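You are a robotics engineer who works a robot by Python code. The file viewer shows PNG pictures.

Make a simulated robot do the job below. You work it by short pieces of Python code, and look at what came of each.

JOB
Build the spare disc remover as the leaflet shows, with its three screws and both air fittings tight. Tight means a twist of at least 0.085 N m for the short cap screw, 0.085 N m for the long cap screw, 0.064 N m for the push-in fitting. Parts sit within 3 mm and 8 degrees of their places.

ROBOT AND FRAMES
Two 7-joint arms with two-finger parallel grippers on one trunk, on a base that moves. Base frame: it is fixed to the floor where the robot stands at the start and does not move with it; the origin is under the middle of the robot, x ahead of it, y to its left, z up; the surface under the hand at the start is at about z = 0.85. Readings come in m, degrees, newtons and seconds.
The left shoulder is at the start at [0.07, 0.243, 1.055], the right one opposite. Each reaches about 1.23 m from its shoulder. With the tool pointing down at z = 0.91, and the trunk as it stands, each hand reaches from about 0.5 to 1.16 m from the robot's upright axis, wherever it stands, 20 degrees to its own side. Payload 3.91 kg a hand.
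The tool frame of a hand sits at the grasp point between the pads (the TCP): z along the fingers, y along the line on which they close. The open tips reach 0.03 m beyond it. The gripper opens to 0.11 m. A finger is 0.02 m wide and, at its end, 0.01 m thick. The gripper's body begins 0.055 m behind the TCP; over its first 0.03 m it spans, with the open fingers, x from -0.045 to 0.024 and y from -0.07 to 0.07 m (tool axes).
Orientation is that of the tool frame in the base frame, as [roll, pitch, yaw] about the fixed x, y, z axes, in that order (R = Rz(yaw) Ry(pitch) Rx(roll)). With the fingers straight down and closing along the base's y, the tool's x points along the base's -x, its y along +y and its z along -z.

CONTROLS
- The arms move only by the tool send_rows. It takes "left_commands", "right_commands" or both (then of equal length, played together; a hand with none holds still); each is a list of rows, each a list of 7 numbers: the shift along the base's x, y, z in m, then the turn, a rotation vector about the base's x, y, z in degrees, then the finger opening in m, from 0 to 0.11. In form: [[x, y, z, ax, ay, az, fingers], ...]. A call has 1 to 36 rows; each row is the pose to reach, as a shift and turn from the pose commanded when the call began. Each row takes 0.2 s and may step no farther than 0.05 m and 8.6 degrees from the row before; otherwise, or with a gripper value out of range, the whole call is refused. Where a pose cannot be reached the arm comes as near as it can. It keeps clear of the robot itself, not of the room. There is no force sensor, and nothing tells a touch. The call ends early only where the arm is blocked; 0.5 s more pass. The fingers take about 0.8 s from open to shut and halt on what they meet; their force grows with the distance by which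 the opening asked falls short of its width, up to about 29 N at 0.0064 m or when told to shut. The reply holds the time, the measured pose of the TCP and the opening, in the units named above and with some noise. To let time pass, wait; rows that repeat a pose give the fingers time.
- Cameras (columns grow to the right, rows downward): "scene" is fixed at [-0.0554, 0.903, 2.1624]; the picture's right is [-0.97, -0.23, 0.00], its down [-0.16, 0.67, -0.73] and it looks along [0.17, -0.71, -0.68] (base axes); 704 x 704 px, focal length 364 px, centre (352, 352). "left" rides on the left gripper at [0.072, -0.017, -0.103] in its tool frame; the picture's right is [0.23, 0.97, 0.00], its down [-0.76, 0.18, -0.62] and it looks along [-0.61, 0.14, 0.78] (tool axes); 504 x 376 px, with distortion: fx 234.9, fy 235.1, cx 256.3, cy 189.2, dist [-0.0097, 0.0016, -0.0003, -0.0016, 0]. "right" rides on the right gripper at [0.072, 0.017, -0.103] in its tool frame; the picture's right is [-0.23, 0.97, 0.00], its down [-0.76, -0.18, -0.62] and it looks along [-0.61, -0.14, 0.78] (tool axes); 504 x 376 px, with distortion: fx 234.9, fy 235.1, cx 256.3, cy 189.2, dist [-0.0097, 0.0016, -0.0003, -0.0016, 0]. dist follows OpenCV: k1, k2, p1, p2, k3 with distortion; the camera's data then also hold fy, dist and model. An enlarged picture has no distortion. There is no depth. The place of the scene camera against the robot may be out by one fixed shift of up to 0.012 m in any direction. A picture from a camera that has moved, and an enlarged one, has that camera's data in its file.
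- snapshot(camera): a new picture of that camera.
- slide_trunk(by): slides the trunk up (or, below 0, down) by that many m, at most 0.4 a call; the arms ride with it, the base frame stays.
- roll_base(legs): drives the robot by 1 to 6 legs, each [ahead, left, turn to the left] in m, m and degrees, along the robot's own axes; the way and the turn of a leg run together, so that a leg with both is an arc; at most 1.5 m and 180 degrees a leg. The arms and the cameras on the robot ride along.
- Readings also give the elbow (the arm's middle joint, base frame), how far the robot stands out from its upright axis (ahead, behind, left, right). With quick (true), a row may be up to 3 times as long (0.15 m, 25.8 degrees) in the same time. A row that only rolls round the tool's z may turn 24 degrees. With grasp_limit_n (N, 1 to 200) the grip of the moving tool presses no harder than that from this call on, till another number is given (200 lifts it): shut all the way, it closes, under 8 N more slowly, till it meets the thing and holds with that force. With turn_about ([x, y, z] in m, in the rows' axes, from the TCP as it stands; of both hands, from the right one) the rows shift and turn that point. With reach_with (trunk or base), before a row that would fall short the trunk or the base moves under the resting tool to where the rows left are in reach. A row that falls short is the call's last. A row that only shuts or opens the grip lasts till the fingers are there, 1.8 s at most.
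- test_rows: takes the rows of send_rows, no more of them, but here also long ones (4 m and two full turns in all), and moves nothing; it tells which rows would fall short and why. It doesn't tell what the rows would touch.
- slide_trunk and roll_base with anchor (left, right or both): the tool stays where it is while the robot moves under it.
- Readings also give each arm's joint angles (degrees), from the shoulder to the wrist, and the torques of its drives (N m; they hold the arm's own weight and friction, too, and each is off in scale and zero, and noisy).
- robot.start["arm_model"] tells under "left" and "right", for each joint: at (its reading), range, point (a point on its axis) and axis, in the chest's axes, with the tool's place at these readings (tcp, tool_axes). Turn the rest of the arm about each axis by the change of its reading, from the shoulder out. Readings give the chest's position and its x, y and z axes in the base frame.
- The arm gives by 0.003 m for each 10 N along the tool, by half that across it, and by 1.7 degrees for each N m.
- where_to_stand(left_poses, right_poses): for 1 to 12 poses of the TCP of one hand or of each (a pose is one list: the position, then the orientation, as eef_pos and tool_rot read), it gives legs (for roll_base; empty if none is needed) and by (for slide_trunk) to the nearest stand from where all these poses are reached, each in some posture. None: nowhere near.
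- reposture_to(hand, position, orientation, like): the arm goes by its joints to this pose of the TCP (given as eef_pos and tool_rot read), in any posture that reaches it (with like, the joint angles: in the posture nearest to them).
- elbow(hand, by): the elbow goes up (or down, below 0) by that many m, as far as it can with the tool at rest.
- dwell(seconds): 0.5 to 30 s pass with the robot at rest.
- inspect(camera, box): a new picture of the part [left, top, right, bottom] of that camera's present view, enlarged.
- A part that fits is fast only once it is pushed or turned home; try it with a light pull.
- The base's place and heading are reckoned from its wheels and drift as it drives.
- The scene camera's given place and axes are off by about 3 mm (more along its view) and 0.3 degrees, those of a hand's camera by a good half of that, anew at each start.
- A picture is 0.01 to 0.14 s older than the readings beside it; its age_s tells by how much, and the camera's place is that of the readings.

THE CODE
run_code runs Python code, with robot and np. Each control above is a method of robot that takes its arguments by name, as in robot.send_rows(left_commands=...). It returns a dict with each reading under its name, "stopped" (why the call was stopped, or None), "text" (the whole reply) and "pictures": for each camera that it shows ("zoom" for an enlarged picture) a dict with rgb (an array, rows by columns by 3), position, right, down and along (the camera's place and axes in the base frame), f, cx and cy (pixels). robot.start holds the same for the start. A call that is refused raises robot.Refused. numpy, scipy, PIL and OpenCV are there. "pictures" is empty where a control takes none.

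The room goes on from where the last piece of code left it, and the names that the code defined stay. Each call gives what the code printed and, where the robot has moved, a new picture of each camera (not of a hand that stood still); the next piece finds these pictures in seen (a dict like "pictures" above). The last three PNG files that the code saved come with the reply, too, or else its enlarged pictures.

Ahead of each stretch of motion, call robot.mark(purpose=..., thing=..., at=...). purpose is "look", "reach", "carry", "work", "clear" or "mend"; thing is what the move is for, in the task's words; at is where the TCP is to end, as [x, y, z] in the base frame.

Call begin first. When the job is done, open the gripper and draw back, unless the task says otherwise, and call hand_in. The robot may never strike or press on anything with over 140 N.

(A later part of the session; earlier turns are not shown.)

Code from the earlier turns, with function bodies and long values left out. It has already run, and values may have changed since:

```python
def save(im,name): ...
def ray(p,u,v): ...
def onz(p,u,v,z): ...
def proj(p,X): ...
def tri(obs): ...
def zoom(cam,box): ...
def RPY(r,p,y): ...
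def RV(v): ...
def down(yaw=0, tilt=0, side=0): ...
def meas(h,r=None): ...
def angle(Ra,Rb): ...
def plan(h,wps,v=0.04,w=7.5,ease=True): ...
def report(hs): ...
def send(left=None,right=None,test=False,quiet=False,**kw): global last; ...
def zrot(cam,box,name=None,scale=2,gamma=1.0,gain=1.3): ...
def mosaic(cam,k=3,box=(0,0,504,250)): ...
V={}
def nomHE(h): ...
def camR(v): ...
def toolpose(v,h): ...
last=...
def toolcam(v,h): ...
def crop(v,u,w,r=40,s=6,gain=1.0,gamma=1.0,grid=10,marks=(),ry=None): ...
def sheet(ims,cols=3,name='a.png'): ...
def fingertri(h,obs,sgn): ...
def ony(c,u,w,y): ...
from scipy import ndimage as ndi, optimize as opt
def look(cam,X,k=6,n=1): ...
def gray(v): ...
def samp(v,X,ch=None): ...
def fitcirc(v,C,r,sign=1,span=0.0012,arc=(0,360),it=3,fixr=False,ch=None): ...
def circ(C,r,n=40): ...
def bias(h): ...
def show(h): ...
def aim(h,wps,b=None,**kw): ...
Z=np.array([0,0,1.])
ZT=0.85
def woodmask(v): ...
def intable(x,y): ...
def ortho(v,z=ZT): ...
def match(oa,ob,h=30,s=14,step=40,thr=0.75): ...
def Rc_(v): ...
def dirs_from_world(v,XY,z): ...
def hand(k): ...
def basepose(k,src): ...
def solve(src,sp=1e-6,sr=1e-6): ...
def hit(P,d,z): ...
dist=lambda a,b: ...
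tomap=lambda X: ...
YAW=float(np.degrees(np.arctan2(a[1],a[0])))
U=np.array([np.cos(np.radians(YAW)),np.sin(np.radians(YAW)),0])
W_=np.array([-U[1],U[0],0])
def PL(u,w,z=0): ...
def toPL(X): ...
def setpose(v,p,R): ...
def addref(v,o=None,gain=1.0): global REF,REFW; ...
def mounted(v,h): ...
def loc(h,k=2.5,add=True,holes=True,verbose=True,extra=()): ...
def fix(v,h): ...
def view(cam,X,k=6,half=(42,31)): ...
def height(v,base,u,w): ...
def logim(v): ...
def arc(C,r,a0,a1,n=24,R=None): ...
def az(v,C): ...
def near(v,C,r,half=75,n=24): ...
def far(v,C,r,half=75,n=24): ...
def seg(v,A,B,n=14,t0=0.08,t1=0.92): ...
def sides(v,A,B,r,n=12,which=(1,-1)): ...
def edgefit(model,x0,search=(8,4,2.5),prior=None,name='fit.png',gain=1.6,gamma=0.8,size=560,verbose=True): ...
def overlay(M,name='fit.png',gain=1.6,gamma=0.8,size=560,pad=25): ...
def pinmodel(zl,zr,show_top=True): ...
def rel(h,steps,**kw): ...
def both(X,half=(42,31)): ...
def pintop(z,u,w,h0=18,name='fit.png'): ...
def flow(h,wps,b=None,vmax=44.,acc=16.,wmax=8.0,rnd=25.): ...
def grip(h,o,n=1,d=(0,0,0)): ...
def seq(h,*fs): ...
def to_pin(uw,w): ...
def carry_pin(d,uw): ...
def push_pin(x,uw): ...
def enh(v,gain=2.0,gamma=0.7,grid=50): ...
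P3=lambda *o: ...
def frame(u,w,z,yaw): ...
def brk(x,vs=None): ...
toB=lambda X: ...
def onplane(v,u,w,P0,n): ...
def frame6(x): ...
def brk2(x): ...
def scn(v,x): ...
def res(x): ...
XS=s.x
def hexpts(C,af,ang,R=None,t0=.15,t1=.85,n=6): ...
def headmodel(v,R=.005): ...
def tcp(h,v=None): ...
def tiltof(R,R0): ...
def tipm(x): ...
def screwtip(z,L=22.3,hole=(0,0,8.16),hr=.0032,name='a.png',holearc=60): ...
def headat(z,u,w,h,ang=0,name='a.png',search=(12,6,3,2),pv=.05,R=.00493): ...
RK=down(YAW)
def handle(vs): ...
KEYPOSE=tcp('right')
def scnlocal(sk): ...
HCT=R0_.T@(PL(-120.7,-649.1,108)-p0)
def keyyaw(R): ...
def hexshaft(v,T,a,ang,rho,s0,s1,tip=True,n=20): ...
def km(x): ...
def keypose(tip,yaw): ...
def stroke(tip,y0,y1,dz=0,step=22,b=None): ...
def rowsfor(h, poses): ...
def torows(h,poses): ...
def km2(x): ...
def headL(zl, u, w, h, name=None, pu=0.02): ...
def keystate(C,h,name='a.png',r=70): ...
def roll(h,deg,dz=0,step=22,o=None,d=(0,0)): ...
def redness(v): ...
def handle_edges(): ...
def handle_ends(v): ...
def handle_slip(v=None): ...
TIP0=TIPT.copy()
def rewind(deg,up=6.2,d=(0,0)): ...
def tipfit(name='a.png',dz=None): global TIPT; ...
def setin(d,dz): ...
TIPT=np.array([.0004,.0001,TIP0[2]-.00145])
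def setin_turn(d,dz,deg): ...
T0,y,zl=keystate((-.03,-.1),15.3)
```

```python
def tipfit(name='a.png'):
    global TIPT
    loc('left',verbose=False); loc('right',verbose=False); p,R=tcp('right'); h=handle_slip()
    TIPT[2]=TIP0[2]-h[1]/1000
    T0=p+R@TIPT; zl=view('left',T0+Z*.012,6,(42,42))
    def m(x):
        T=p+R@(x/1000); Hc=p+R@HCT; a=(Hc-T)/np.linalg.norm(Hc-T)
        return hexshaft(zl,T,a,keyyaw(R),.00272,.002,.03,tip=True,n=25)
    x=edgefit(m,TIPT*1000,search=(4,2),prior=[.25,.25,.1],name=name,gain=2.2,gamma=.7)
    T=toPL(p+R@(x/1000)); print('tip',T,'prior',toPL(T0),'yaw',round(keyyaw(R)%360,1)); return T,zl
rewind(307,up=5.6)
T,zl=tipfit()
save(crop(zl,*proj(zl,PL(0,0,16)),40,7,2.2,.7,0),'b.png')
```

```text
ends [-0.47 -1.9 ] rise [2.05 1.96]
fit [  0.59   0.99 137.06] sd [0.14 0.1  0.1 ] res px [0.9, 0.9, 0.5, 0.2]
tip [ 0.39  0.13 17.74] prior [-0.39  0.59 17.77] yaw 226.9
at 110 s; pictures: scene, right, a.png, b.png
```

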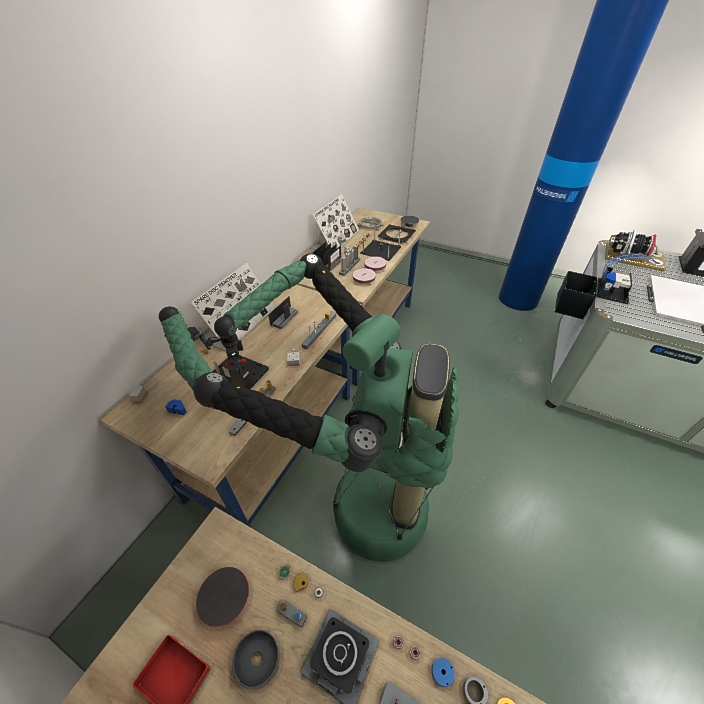

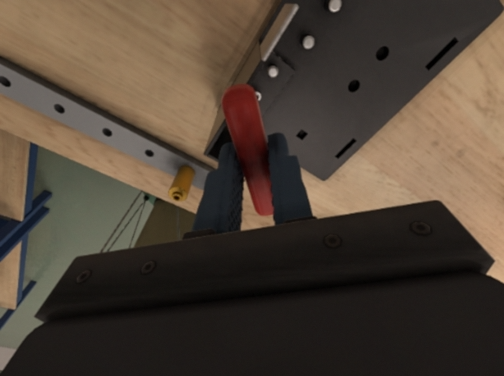

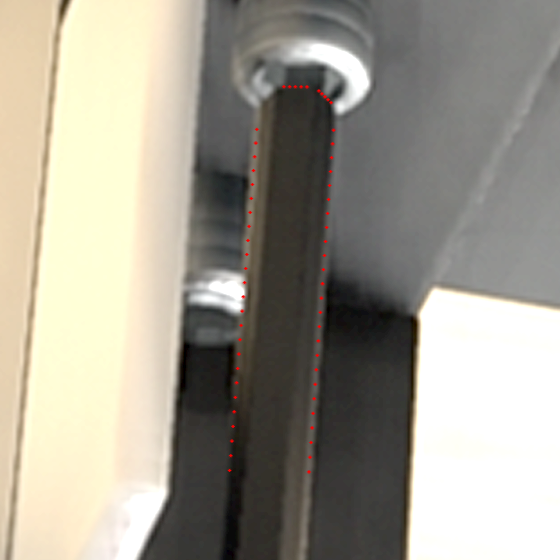

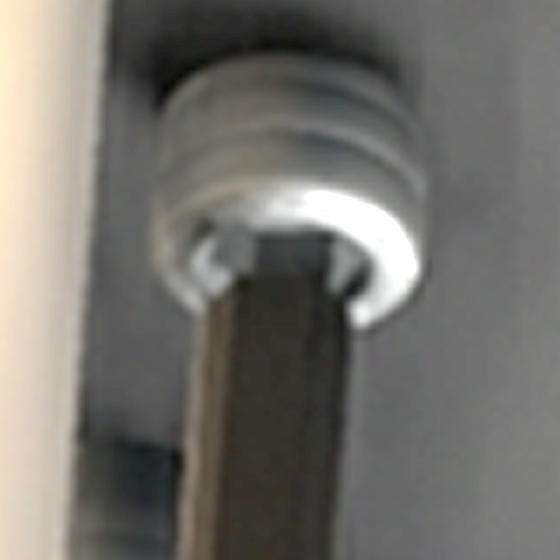

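```python
TIPT[:2]=[.0005,.0006]
setin_turn((-.1,-.2),5.6,307)
T0,y,zl=keystate((-.03,-.1),14.5); handle_slip()
```

```text
fit [-0.03  0.05 14.39] sd [0.02 0.04 0.04] res px [0.1, 0.6, 0.3]
tip if unslipped [-0.04 -0.29 11.42] seen sideways off [0.27] yaw -79.6 head [-0.03  0.05 14.39] bias z 4.16 open 0.0177 tq [37.55, 8.06, 17.55, -8.72, 0.37, -0.12, 0.07] t 114.4
ends [-0.47 -1.9 ] rise [2.05 1.96]
at 114 s; pictures: scene, right, a.png
```

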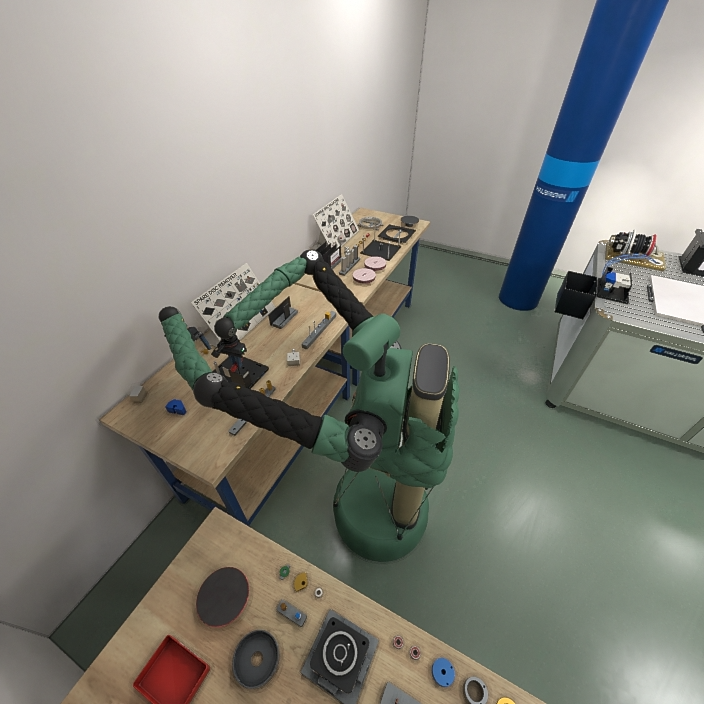

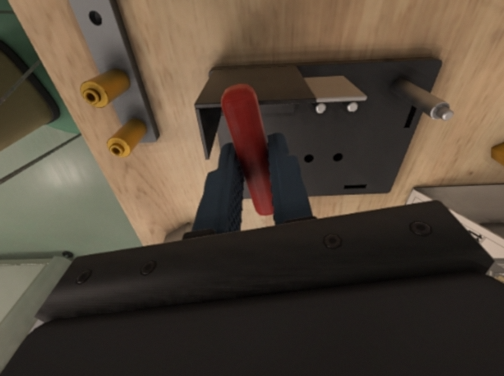

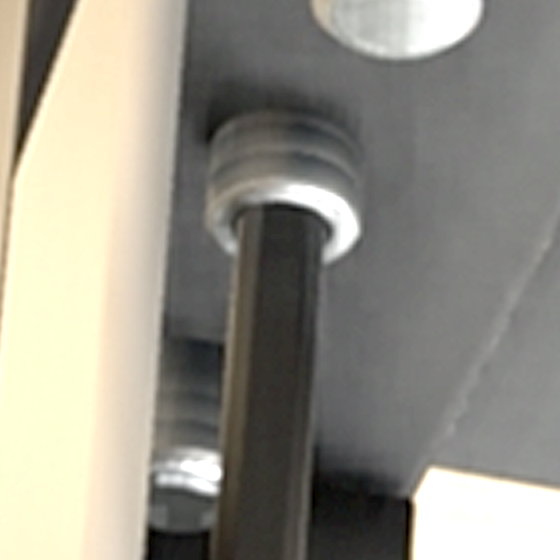

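```python
rewind(307,up=5.4)
T,zl=tipfit()
if abs(T[0]-.2)<.7 and abs(T[1]-.05)<.6:
    setin_turn((-T[0]*.4,-T[1]*.6),T[2]-(14.55-3.35)+.1,150)
    print(150,last['right_opening'],last['right_joint torques'][-1])
    tot=150
    while last['right_opening']<0.0185 and tot<290:
        send(right=roll('right',22,-.05),quiet=True); tot+=22
        print(tot,last['right_opening'],last['right_joint torques'][-1],last['right_joint angles'][-1])
    T0,y,zl=keystate((-.03,-.1),14); handle_slip()
```

```text
ends [-0.5 -1.8] rise [2.2  1.86]
fit [  0.64   0.62 137.15] sd [0.13 0.09 0.09] res px [0.5, 0.8, 0.1, 1.7]
tip [ 0.69 -0.92 17.2 ] prior [ 0.58 -1.01 17.22] yaw 226.9
at 118 s; pictures: scene, right, a.png
```

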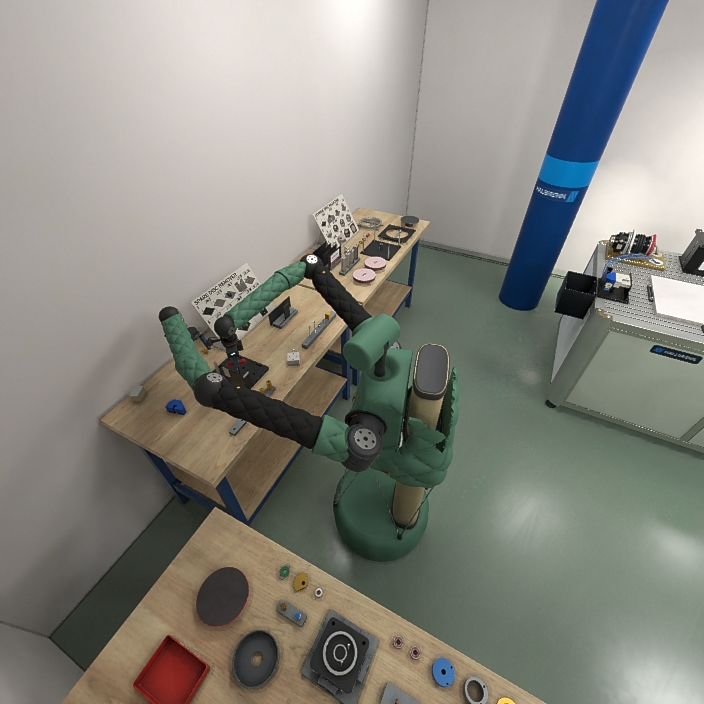

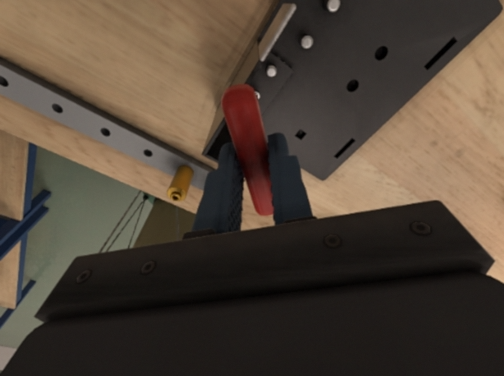

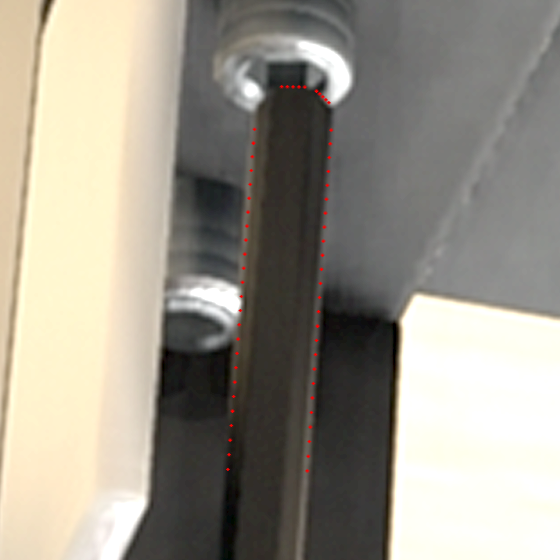

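```python
setin_turn((-.5,.85),T[2]-(14.55-3.35)+.1,150)
print(150,last['right_opening'],last['right_joint torques'][-1])
tot=150
while last['right_opening']<0.0185 and tot<290:
    send(right=roll('right',22,-.05),quiet=True); tot+=22
    print(tot,last['right_opening'],last['right_joint torques'][-1],last['right_joint angles'][-1])
T0,y,zl=keystate((-.03,-.1),14); handle_slip()
```

```text
150 0.0177 0.06
172 0.0177 0.17 25.2
194 0.0177 0.1 47.2
216 0.0177 0.25 69.0
238 0.0177 0.12 91.1
260 0.0177 0.17 112.8
282 0.0178 0.23 134.5
304 0.0184 0.23 156.6
fit [-0.03  0.07 13.78] sd [0.02 0.04 0.04] res px [0.2, 0.4, 0.2]
tip if unslipped [0.47 0.97 9.95] seen sideways off [-0.85] yaw -76.3 head [-0.03  0.07 13.78] bias z 4.17 open 0.0184 tq [35.53, 9.01, 16.2, -6.55, 0.66, 0.17, 0.23] t 125.4
ends [-1.07 -3.1 ] rise [4.69 3.2 ]
at 125 s; pictures: scene, right, a.png
```

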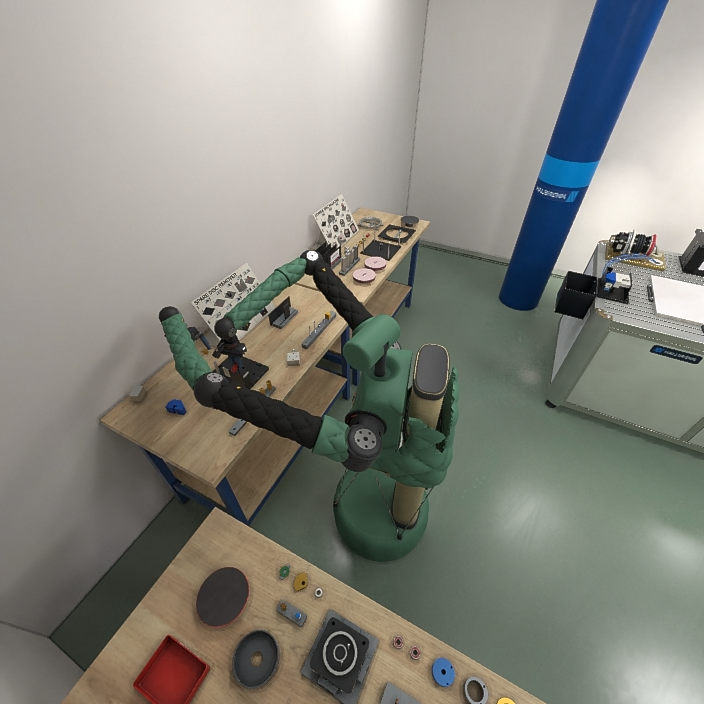

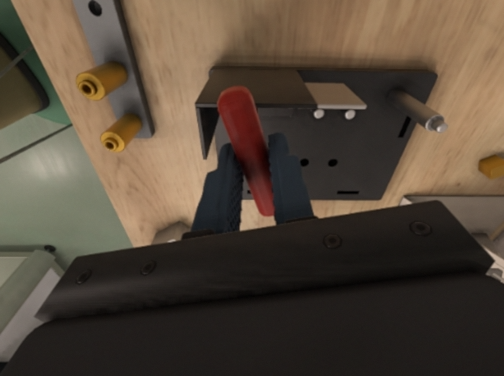

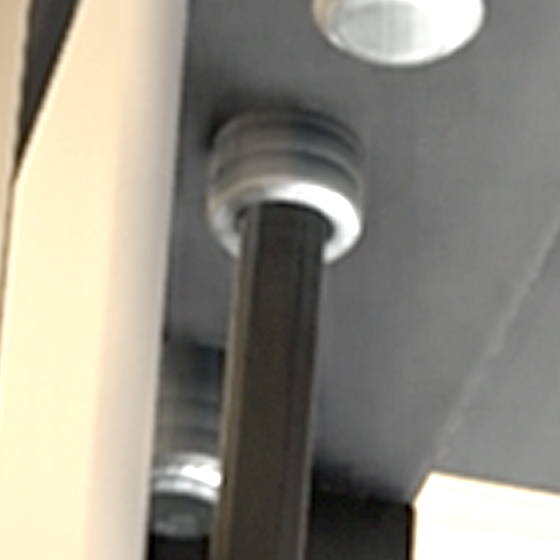

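```python
send(right=roll('right',9),quiet=True); print(last['right_opening'],last['right_joint torques'][-1],last['right_joint angles'][-1])
def handle_yaw():
    v=mosaic('right',6,(190,70,315,225)); c=toolcam(v,'right')
    def m(x):
        C=np.array([0,x[0],x[3]])/1000; d=RV([0,0,x[1]])@np.array([1.,0,0]); return sides(c|{'rgb':v['rgb'],'lg':logim(v)},C+d*.018,C+d*.036,x[2]/1000,n=14)
    mm=redness(v); o=[]
    for x in (34,-30):
        ys=np.linspace(-30,30,601); q=proj(c,np.stack([0*ys+x,ys,0*ys+16],1)/1000); s=ndi.map_coordinates(mm,[q[:,1],q[:,0]],order=1)>0.3
        o.append((ys[s].min(),ys[s].max()))
    a=np.degrees(np.arctan2(np.mean(o[0]),34)); print('handle edges',np.round(o,1).tolist(),'turn in grip',round(a,1)); return a
handle_yaw()
T0,y,zl=keystate((-.03,-.1),14)
```

```text
0.0186 0.15 165.7
handle edges [[-11.9, 7.0], [-7.4, 4.7]] turn in grip -4.1
fit [-0.03 -0.   13.84] sd [0.02 0.04 0.04] res px [0.2, 0.0, 0.2]
tip if unslipped [0.25 0.49 9.92] seen sideways off [-0.67] yaw -84.9 head [-0.03 -0.   13.84] bias z 4.14 open 0.0186 tq [35.17, 7.52, 16.49, -7.35, 0.42, 0.14, 0.15] t 126.0
at 126 s; pictures: scene, right, a.png
```

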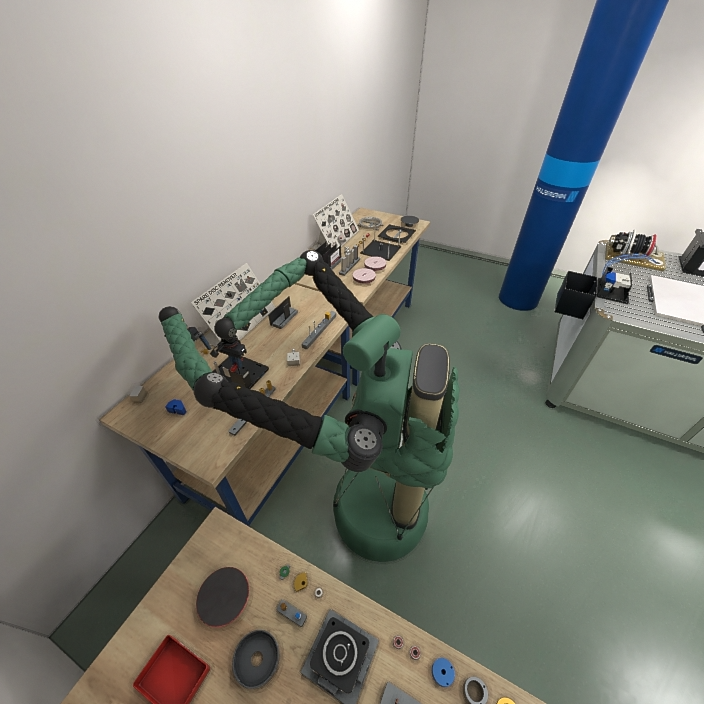

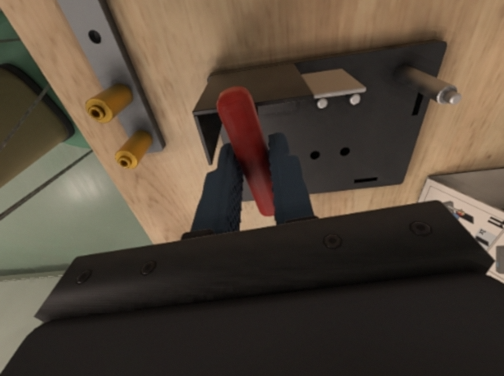

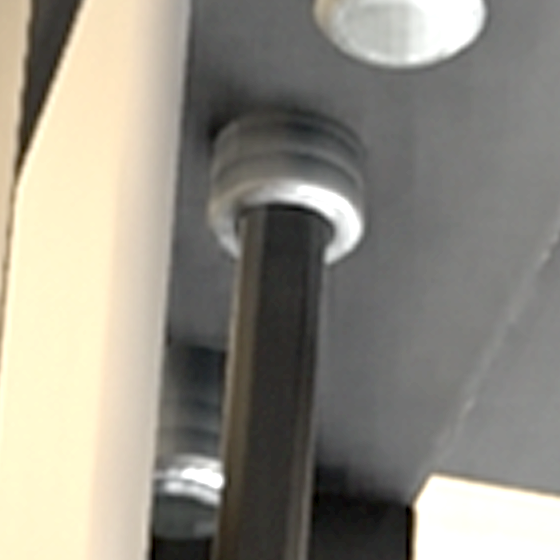

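```python
robot.mark(purpose='clear',thing='short cap screw',at=PL(0,-50,175).tolist())
send(right=seq('right',lambda:roll('right',-9),lambda:rel('right',[(0,0,6,1),(0,0,22,1)])),quiet=True)
loc('left',verbose=False); loc('right'); h=handle_slip(); handle_yaw(); p,R=tcp('right')
zl=view('left',PL(0,0,40),6,(42,52)); KOBS=[(zl,p,R)]
V['S1']=zl; yS=edgefit(lambda x:[far(zl,PL(*x[:3])-Z*.0005,.00493,95)]+sides(zl,PL(*x[:3])-Z*.005,PL(*x[:3])-Z*.001,.00493,n=5),[-.03,0,13.9],search=(4,2),prior=[.02,2,9],name='b.png')
b0=bias('right')
robot.mark(purpose='carry',thing='hex key',at=PL(0,-70,178).tolist())
send(right=flow('right',[(PL(0,-70,178),RK,0)],b0),quiet=True)
loc('left',verbose=False); loc('right'); p,R=tcp('right'); zl=view('left',p-Z*.115,6,(42,42)); KOBS.append((zl,p,R))
def km2(x):
    M=[]
    for i,(v,p,R) in enumerate(KOBS):
        T=p+R@(x[:3]/1000); Hc=p+R@(HCT+np.array([x[4],x[5],0])/1000); a=(Hc-T)/np.linalg.norm(Hc-T)
        M+=hexshaft(v,T,a,keyyaw(R),x[3]/1000,.003,.04,tip=True,n=25)
    return M
xk=edgefit(km2,[.5,.5,139-h[1],2.72,0,0],search=(10,5,3,2),prior=[3,3,2,.05,.5,.3],name='a.png',gain=2.0,size=500)
```

```text
loc right: n=400 holes=['s1', 's2'] rms=0.28 sd=[0.06 0.08 0.05] corr=[-0.43  0.63  0.57 -0.17  1.59  0.82]
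   tcp [ 714.22  -79.34 1033.86] PL [ -2.67   1.44 168.79] bias [-1.74  2.73  3.88] rot [ 0.13 -0.01 -0.2 ] eef-tcp [ 0.28 -0.36 -1.36] open 0.0177
ends [-1.67 -3.75] rise [7.33 3.87]
handle edges [[-9.5, 8.9], [-9.1, 3.9]] turn in grip -0.5
fit [-0.03 -0.12 14.1 ] sd [0.02 0.04 0.05] res px [0.1, 0.1, 0.3]
loc right: n=400 holes=[] rms=0.34 sd=[0.09 0.11 0.08] corr=[ 0.57  0.28  1.85 -2.05 -1.38  0.3 ]
   tcp [ 699.65 -149.68 1043.34] PL [ -0.42 -70.37 178.27] bias [-2.24  2.47  4.15] rot [-0.09 -0.03  0.26] eef-tcp [-0.65  0.58 -1.44] open 0.0177
fit [ -0.65   0.46 136.21   2.74  -0.37  -0.1 ] sd [0.04 0.04 0.05 0.01 0.18 0.17] res px [0.3, 0.2, 0.3, 0.3, 0.2, 0.2, 0.2, 0.3]
at 130 s; pictures: scene, right, b.png, a.png
```

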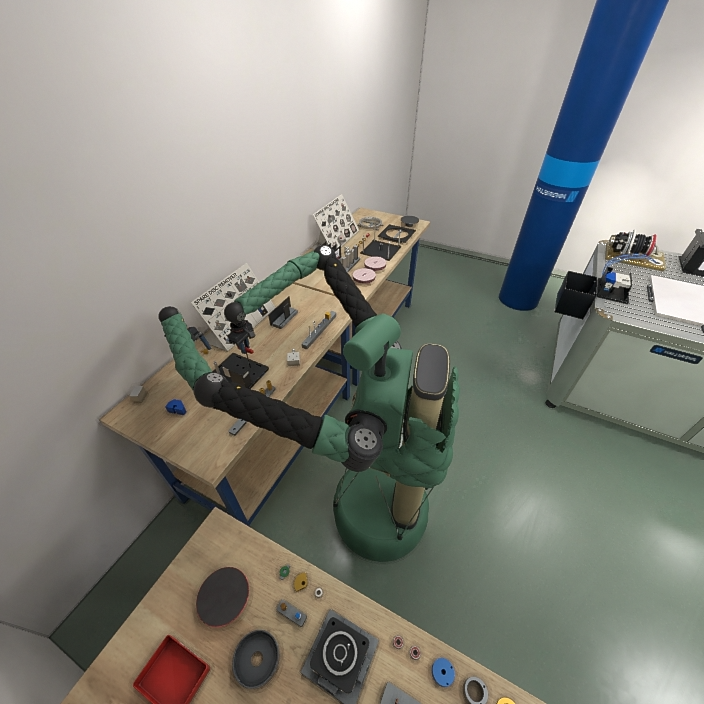

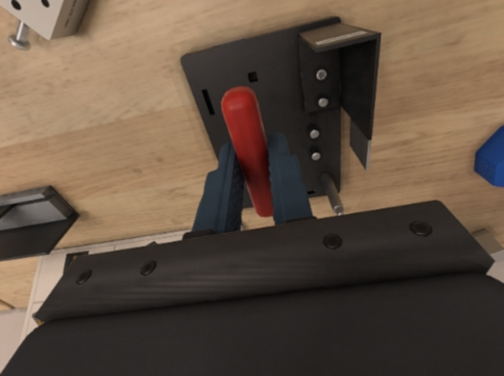

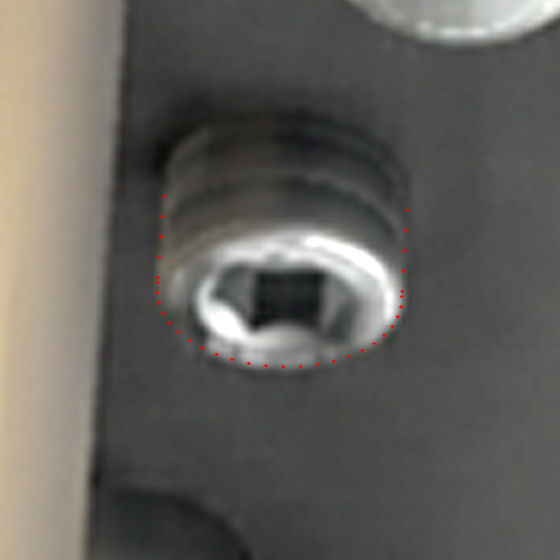

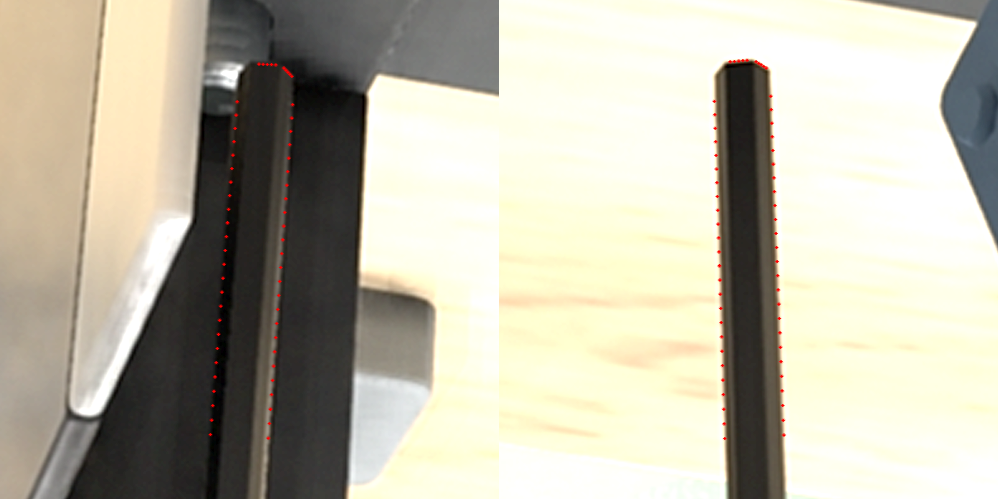

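```python
TIPT=xk[:3]/1000
p0,R0_=KEYPOSE; kt=p0+R0_@TIP0; kh=p0+R0_@HCT; KH=toPL(kt+(kh-kt)*25.5/120); print('rack hole',KH,'tip was',toPL(kt))
zk=zoom('scene',[305,290,355,340]); sk=scn(zk,XS)
sheet([crop(sk,*proj(sk,PL(*KH)),60,4,1.3,1,0,marks=[proj(sk,circ(PL(*KH),.004,12))]),crop(V['G0'],252,252,240,1,1.3,1,50)],2)
```

```text
rack hole [-120.87 -649.33   13.37] tip was [-120.92 -649.39  -12.17]
at 130 s; pictures: a.png
```

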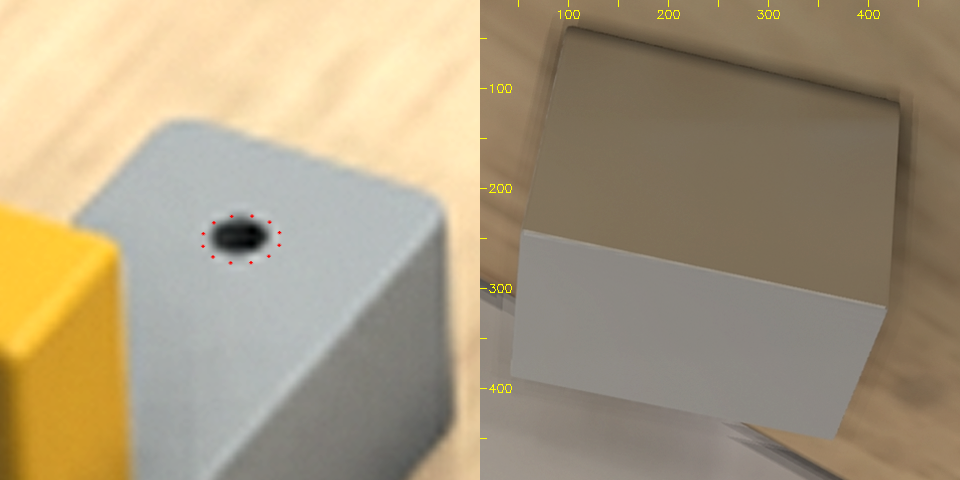

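```python
G0=V['G0']; off=np.array([12-480,12])+0
q=lambda a,b:(a-480+12,b+12)
A=onz(G0,*q(577,27),ZT); B=onz(G0,*q(900,102),ZT); print(toPL(A),toPL(B),toPL(height(G0,A,*q(522,230))),toPL(height(G0,B,*q(886,307))))
def boxm(vs,zb=-15.07):
    def m(x):
        u,w,yaw,L,Wd,H=x; F=frame(u,w,zb,yaw); a,b=Wd/2,L/2; M=[]
        for v in vs:
            M+=[seg(v,F(-a,-b,0),F(-a,b,0)),seg(v,F(-a,-b,H),F(-a,b,H)),seg(v,F(a,-b,H),F(a,b,H)),seg(v,F(-a,-b,H),F(a,-b,H)),seg(v,F(-a,b,H),F(a,b,H)),seg(v,F(-a,-b,0),F(-a,-b,H)),seg(v,F(-a,b,0),F(-a,b,H))]
        return M
    return m
A=onz(G0,*q(567,27),ZT); d=toPL(B)-toPL(A); yaw=np.degrees(np.arctan2(-d[0],d[1])); c=(toPL(A)+toPL(B))/2+19*np.array([np.cos(np.radians(yaw)),np.sin(np.radians(yaw)),0])
xg=edgefit(boxm([G0]),[c[0],c[1],yaw,np.linalg.norm(d),38,48],search=(14,8,4,2),name='a.png',gain=1.3)
v=V['L4']
print('table far edge',toPL(onz(v,100,52,ZT)),toPL(onz(v,700,385,ZT)),'shadow on wall ends',toPL(onz(v,100,68,ZT)))
```

```text
[366.74 242.07 -15.07] [341.44 294.36 -15.07] [367.29 240.56  33.58] [341.62 294.13  33.29]
fit [370.66 275.18  25.87  59.98  36.34  48.4 ] sd [0.04 0.02 0.05 0.03 0.05 0.04] res px [0.0, 0.0, 0.0, 0.0, 0.3, 0.3, 0.2]
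table far edge [431.38  81.85 -15.07] [431.26 371.27 -15.07] shadow on wall ends [438.76  81.37 -15.07]
at 130 s; pictures: a.png
```

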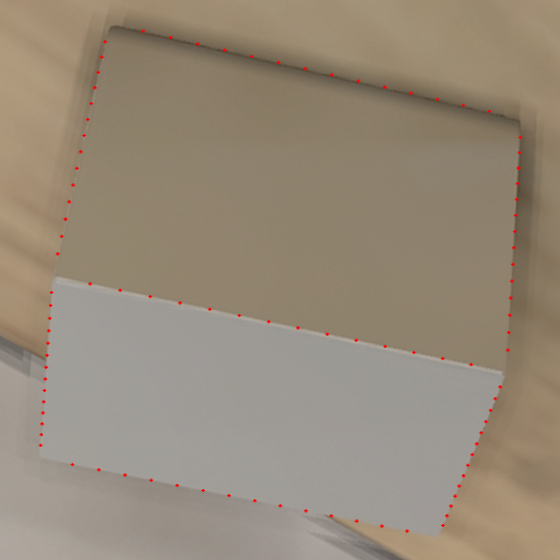

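```python
FG=frame(xg[0],xg[1],-15.07,xg[2]); Rg=down(YAW+xg[2],25); gg=FG(-7.6,0,51.7)
BG=(np.array([.3,1.0,.6])/1000,RV([.17,.08,-.04]))
pa=flow('left',[(PL(255,170,160),down(YAW+100,18),.1),(gg-Rg[:,2]*.085,Rg,.08),(gg,Rg,.076,20)],BG)
BK=(np.array([-.1,1.4,2.5])/1000,RV([0,0,-.1]))
pk=PL(-62,-645,168)
pb=flow('right',[(PL(-5,-480,185),RK,0),(pk,RK,0)],BK)
print(len(pa),len(pb)); r=send(left=pa,right=pb,test=True)
assert 'every row' in r['text']
robot.mark(purpose='reach',thing='grey block',at=gg.tolist())
send(left=pa,right=pb,quiet=True)
vl=loc('left'); vr=loc('right'); zr=view('right',PL(*KH)); G1=view('left',FG(0,0,30),4,(80,70))
C,rr,e=fitcirc(zr,PL(*KH),.0031,span=.0015); print('hole',toPL(C),rr*2000,e)
sheet([crop(zr,*proj(zr,C),100,2.5,1.3,1,0),enh(G1,1.3,.9)],2)
```

```text
25 16
every row is in reach
loc left: n=313 holes=[] rms=0.47 sd=[0.07 0.1  0.08] corr=[-0.61  0.76  0.03  1.19  0.08  0.77]
   tcp [1133.61   99.12  902.8 ] PL [363.53 272.79  37.73] bias [0.24 1.97 1.7 ] rot [-0.13  0.04  0.24] eef-tcp [-0.71 -0.02 -0.5 ] open 0.077
loc right: n=400 holes=[] rms=0.24 sd=[0.1  0.19 0.12] corr=[ 1.12  0.86  0.82 -1.46 -0.47  0.47]
   tcp [ 505.32 -693.04 1033.73] PL [ -62.65 -644.07  168.67] bias [-0.52  2.46  3.17] rot [-0.33  0.01  0.14] eef-tcp [-1.02  0.34 -0.13] open 0.0177
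hole [-121.14 -649.49   13.37] 5.837003668326702 1.9745294427492152e-06
at 135 s; pictures: scene, right, left, a.png
```

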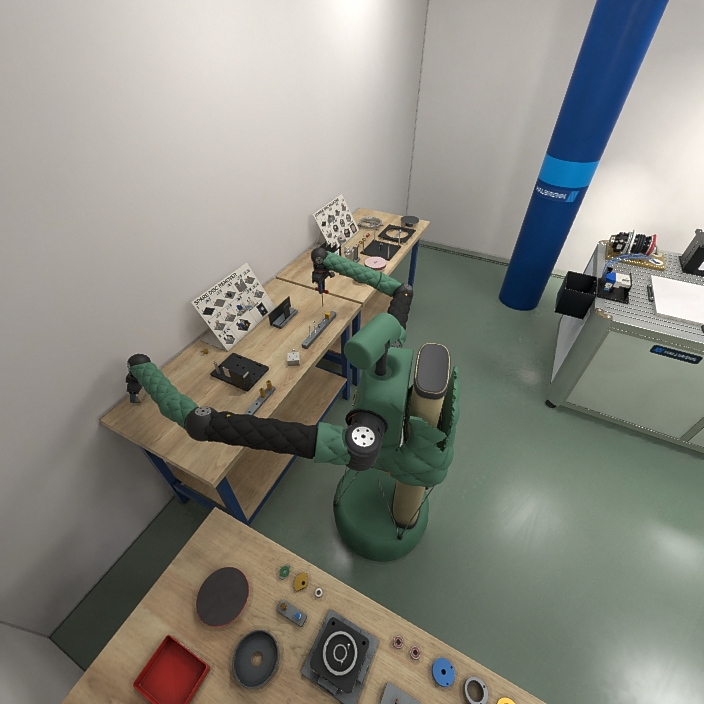

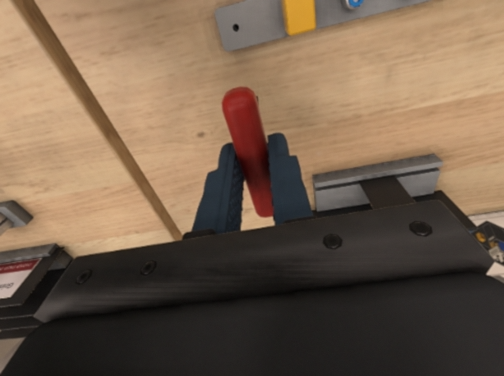

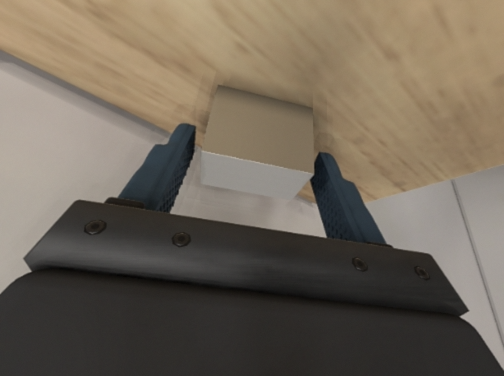

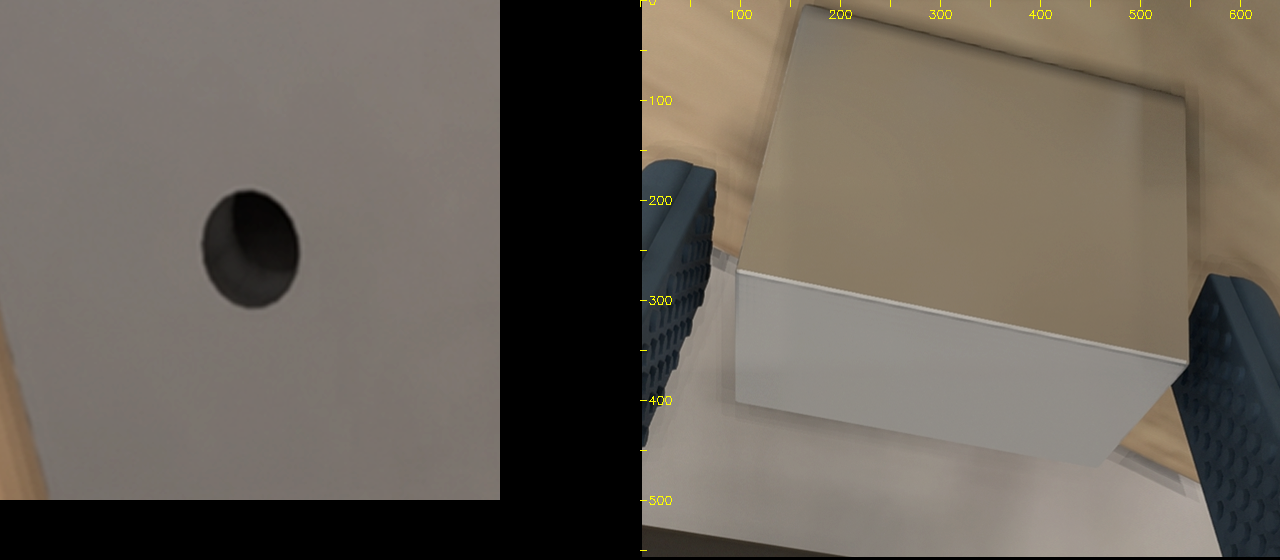

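```python
xg=edgefit(boxm([G0,G1]),xg,search=(8,4,2),name=None); FG=frame(xg[0],xg[1],-15.07,xg[2])
KH=toPL(C); bl=bias('left'); br=bias('right')
gg=FG(-7.0,0,52.5); Rg=down(YAW+xg[2],25)
pa=seq('left',lambda:aim('left',[(gg,Rg,.066,1)],bl),lambda:grip('left',0,5))
P,R=keypose((KH[0],KH[1],KH[2]+1.5),0)
pb=flow('right',[(P+Z*.012,R,0),(P,R,0,7)],br,rnd=8)
robot.mark(purpose='carry',thing='hex key',at=P.tolist())
send(left=pa,right=pb,quiet=True,grasp_limit_n=200); print(last['left_opening'],last['right_opening'])
vl=loc('left'); vr=loc('right'); p,R=tcp('right'); print('tip',toPL(p+R@TIPT),'hole',KH); handle_slip()
G2=view('left',FG(0,0,30),4,(80,70)); xg2=edgefit(boxm([G2]),xg,search=(8,4,2),prior=[3,3,3,.02,.02,.02],name='b.png',gain=1.3); GP=tcp('left')
sk2=scn(zoom('scene',[305,290,355,340]),XS)
sheet([crop(s_,*proj(s_,PL(*KH)),40,6,1.3,1,10) for s_ in (sk,sk2)],2)
```

```text
fit [370.66 275.14  25.88  59.99  36.43  48.45] sd [0.03 0.02 0.04 0.03 0.05 0.03] res px [0.2, 0.0, 0.2, 0.3, 0.3, 0.3, 0.2, 0.2, 0.5, 0.3, 0.2, 0.6, 0.2, 0.9]
0.0598 0.0171
loc left: n=349 holes=[] rms=0.35 sd=[0.07 0.09 0.08] corr=[-1.08  0.27 -1.32  0.45  0.46  1.12]
   tcp [1134.09   98.2   901.87] PL [364.21 272.02  36.8 ] bias [0.08 1.94 1.07] rot [0.12 0.1  0.01] eef-tcp [-1.09 -0.9   0.53] open 0.0598
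loc right: n=400 holes=[] rms=0.19 sd=[0.07 0.14 0.1 ] corr=[ 0.63  0.48 -0.57 -2.56 -0.29 -0.98]
   tcp [ 446.33 -685.86 1015.76] PL [-121.69 -650.84  150.69] bias [-0.63  1.57  2.78] rot [-0.11  0.07  0.03] eef-tcp [-1.73  0.86 -0.76] open 0.0171
tip [-121.31 -649.92   14.48] hole [-121.14 -649.49   13.37]
ends [-1.77 -3.85] rise [7.77 3.97]
fit [370.61 275.2   25.7   59.99  36.7   48.45] sd [0.03 0.02 0.06 0.02 0.07 0.02] res px [0.2, 0.3, 0.0, 0.5, 1.4, 0.2, 0.3]
at 137 s; pictures: scene, right, left, b.png, a.png
```

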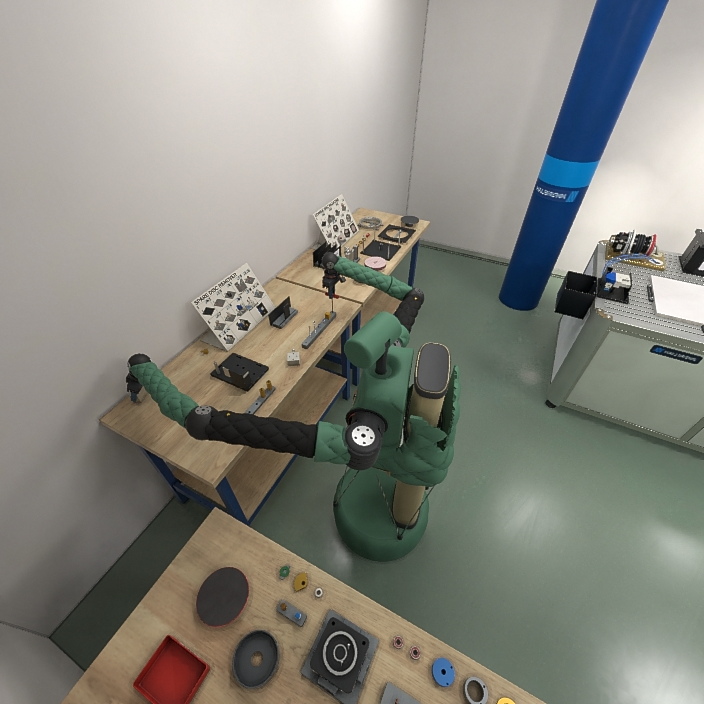

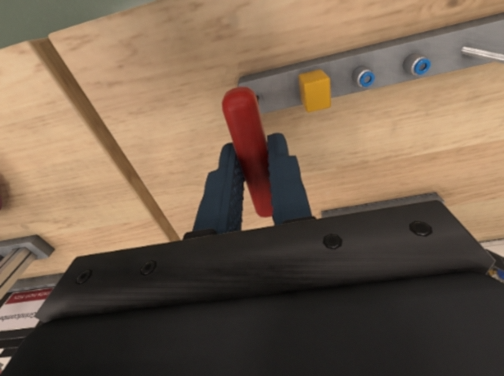

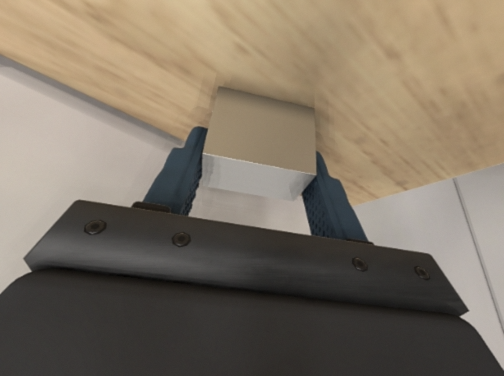

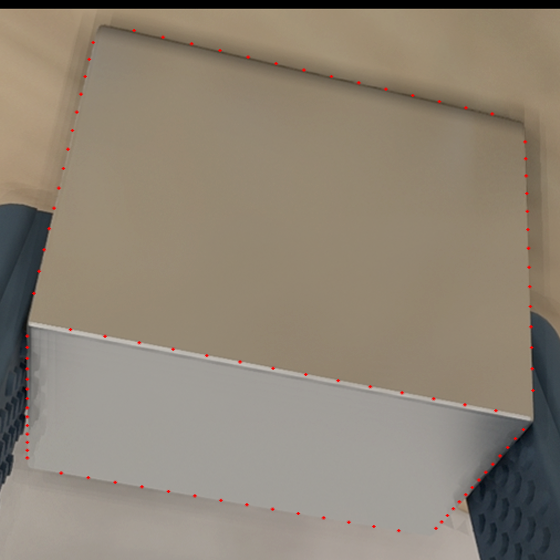

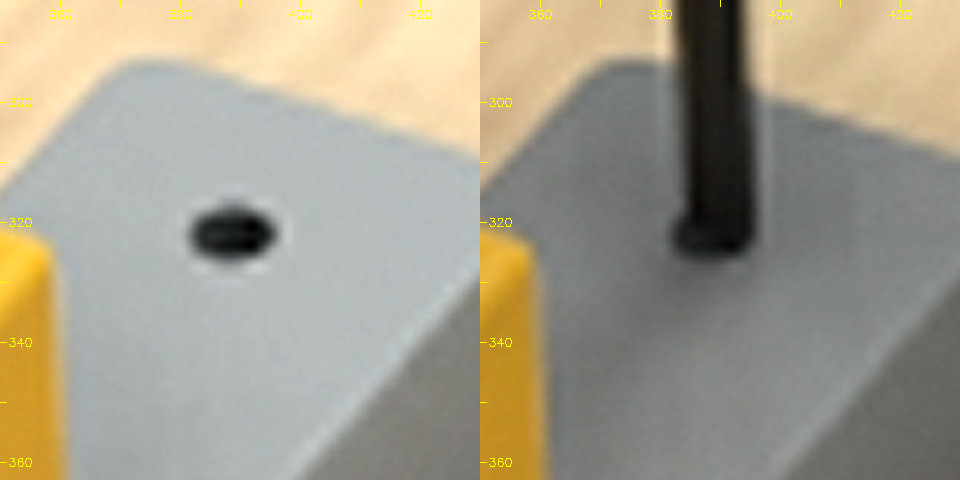

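```python
Ch,rh,e=fitcirc(sk,PL(*KH),.0029,span=.0015); print(toPL(Ch),rh*2000)
dv=Ch-sk['position']; dv[2]=0; dv/=np.linalg.norm(dv); sd_=np.cross(dv,Z); print('side dir',sd_@U,sd_@W_)
def scene_off():
    s2=scn(zoom('scene',[305,290,355,340]),XS); o=[]
    for h in (6,9,12,18,24,30,40):
        t=np.linspace(-.006,.006,241); I=samp(s2,Ch+Z*h/1000+t[:,None]*sd_); G=ndi.gaussian_filter1d(I,6,order=1); o.append((t[G.argmin()]+t[G.argmax()])/2*1000)
    return np.round(o,2)
print(scene_off())
zr=view('right',PL(*KH)); save(crop(zr,*proj(zr,PL(*KH)),40,7,2,.8,0,marks=[proj(zr,circ(PL(*KH),.0029,16))]),'a.png')
```

```text
[-120.43 -649.61   13.37] 5.587868607528522
side dir -0.8585382427159368 -0.5127495351477475
[0.78 0.78 0.72 0.45 0.55 0.73 0.5 ]
at 137 s; pictures: a.png
```

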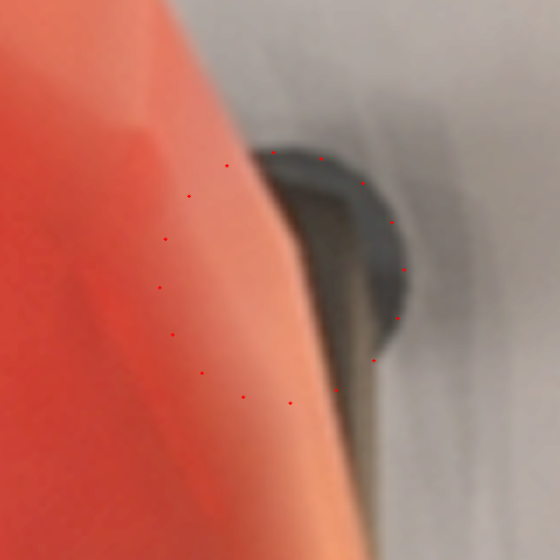

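```python
send(right=rel('right',[(.4,.45,0,1),(.4,.45,-2.8,2)]),quiet=True)
vr=loc('right'); p,R=tcp('right'); print('tip',toPL(p+R@TIPT)); print(scene_off())
zr=view('right',PL(*KH)); save(crop(zr,*proj(zr,PL(*KH)),40,7,2,.8,0,marks=[proj(zr,circ(PL(*KH),.0029,16))]),'a.png')
```

```text
loc right: n=400 holes=[] rms=0.16 sd=[0.08 0.14 0.1 ] corr=[ 1.44  0.81  0.06 -1.94 -0.39 -0.97]
   tcp [ 447.19 -685.4  1013.46] PL [-120.95 -650.2   148.39] bias [-0.26  1.68  3.28] rot [-0.11  0.1   0.05] eef-tcp [-2.39  0.6   0.54] open 0.0171
tip [-120.64 -649.28   12.18]
[-0.12 -0.12 -0.22 -0.42 -0.4  -0.23 -0.47]
at 138 s; pictures: scene, a.png
```

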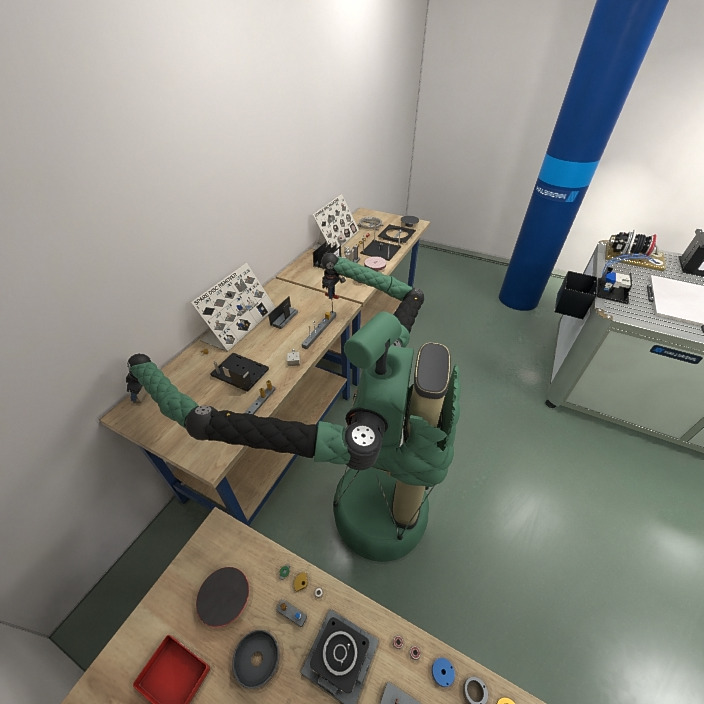

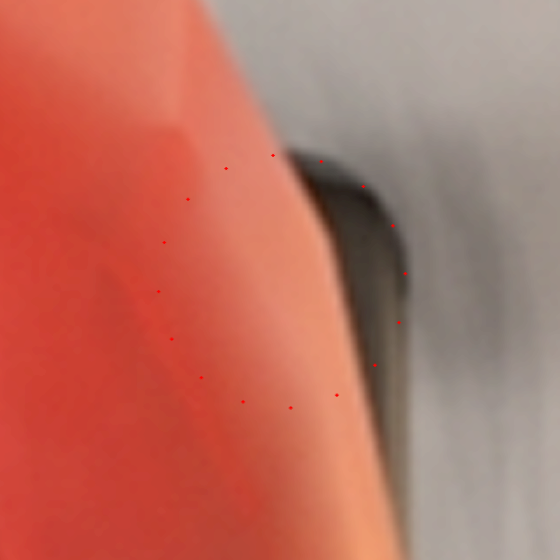

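```python
send(right=rel('right',[(-.2,-.2,-4,2)]),quiet=True)
vr=loc('right'); p,R=tcp('right'); T=toPL(p+R@TIPT); print('tip',T)
if T[2]<9.5:
    send(right=rel('right',[(0,0,-8,1),(0,0,-17,1),(0,0,-(T[2]+12.0),1)]),quiet=True)
    vr=loc('right'); p,R=tcp('right'); T=toPL(p+R@TIPT); print('tip',T)
```

```text
loc right: n=400 holes=[] rms=0.18 sd=[0.08 0.14 0.1 ] corr=[ 0.32 -0.32  0.87 -1.2  -0.72 -0.36]
   tcp [ 446.87 -685.33 1009.06] PL [-121.29 -650.2   143.99] bias [-0.34  1.91  2.88] rot [-0.11  0.1   0.04] eef-tcp [-1.27  0.33 -1.36] open 0.0171
tip [-120.97 -649.27    7.79]
loc right: n=400 holes=[] rms=0.17 sd=[0.08 0.14 0.1 ] corr=[ 0.48  0.66  1.15 -1.85 -0.82 -2.19]
   tcp [ 446.73 -685.78  989.79] PL [-121.32 -650.67  124.72] bias [-0.48  1.45  3.4 ] rot [-0.07  0.05  0.05] eef-tcp [-1.63  1.08 -0.59] open 0.0171
tip [-120.9  -649.64  -11.49]
at 139 s; pictures: scene, right, 1227_zoom.png, 1228_zoom.png, 1229_zoom.png
```

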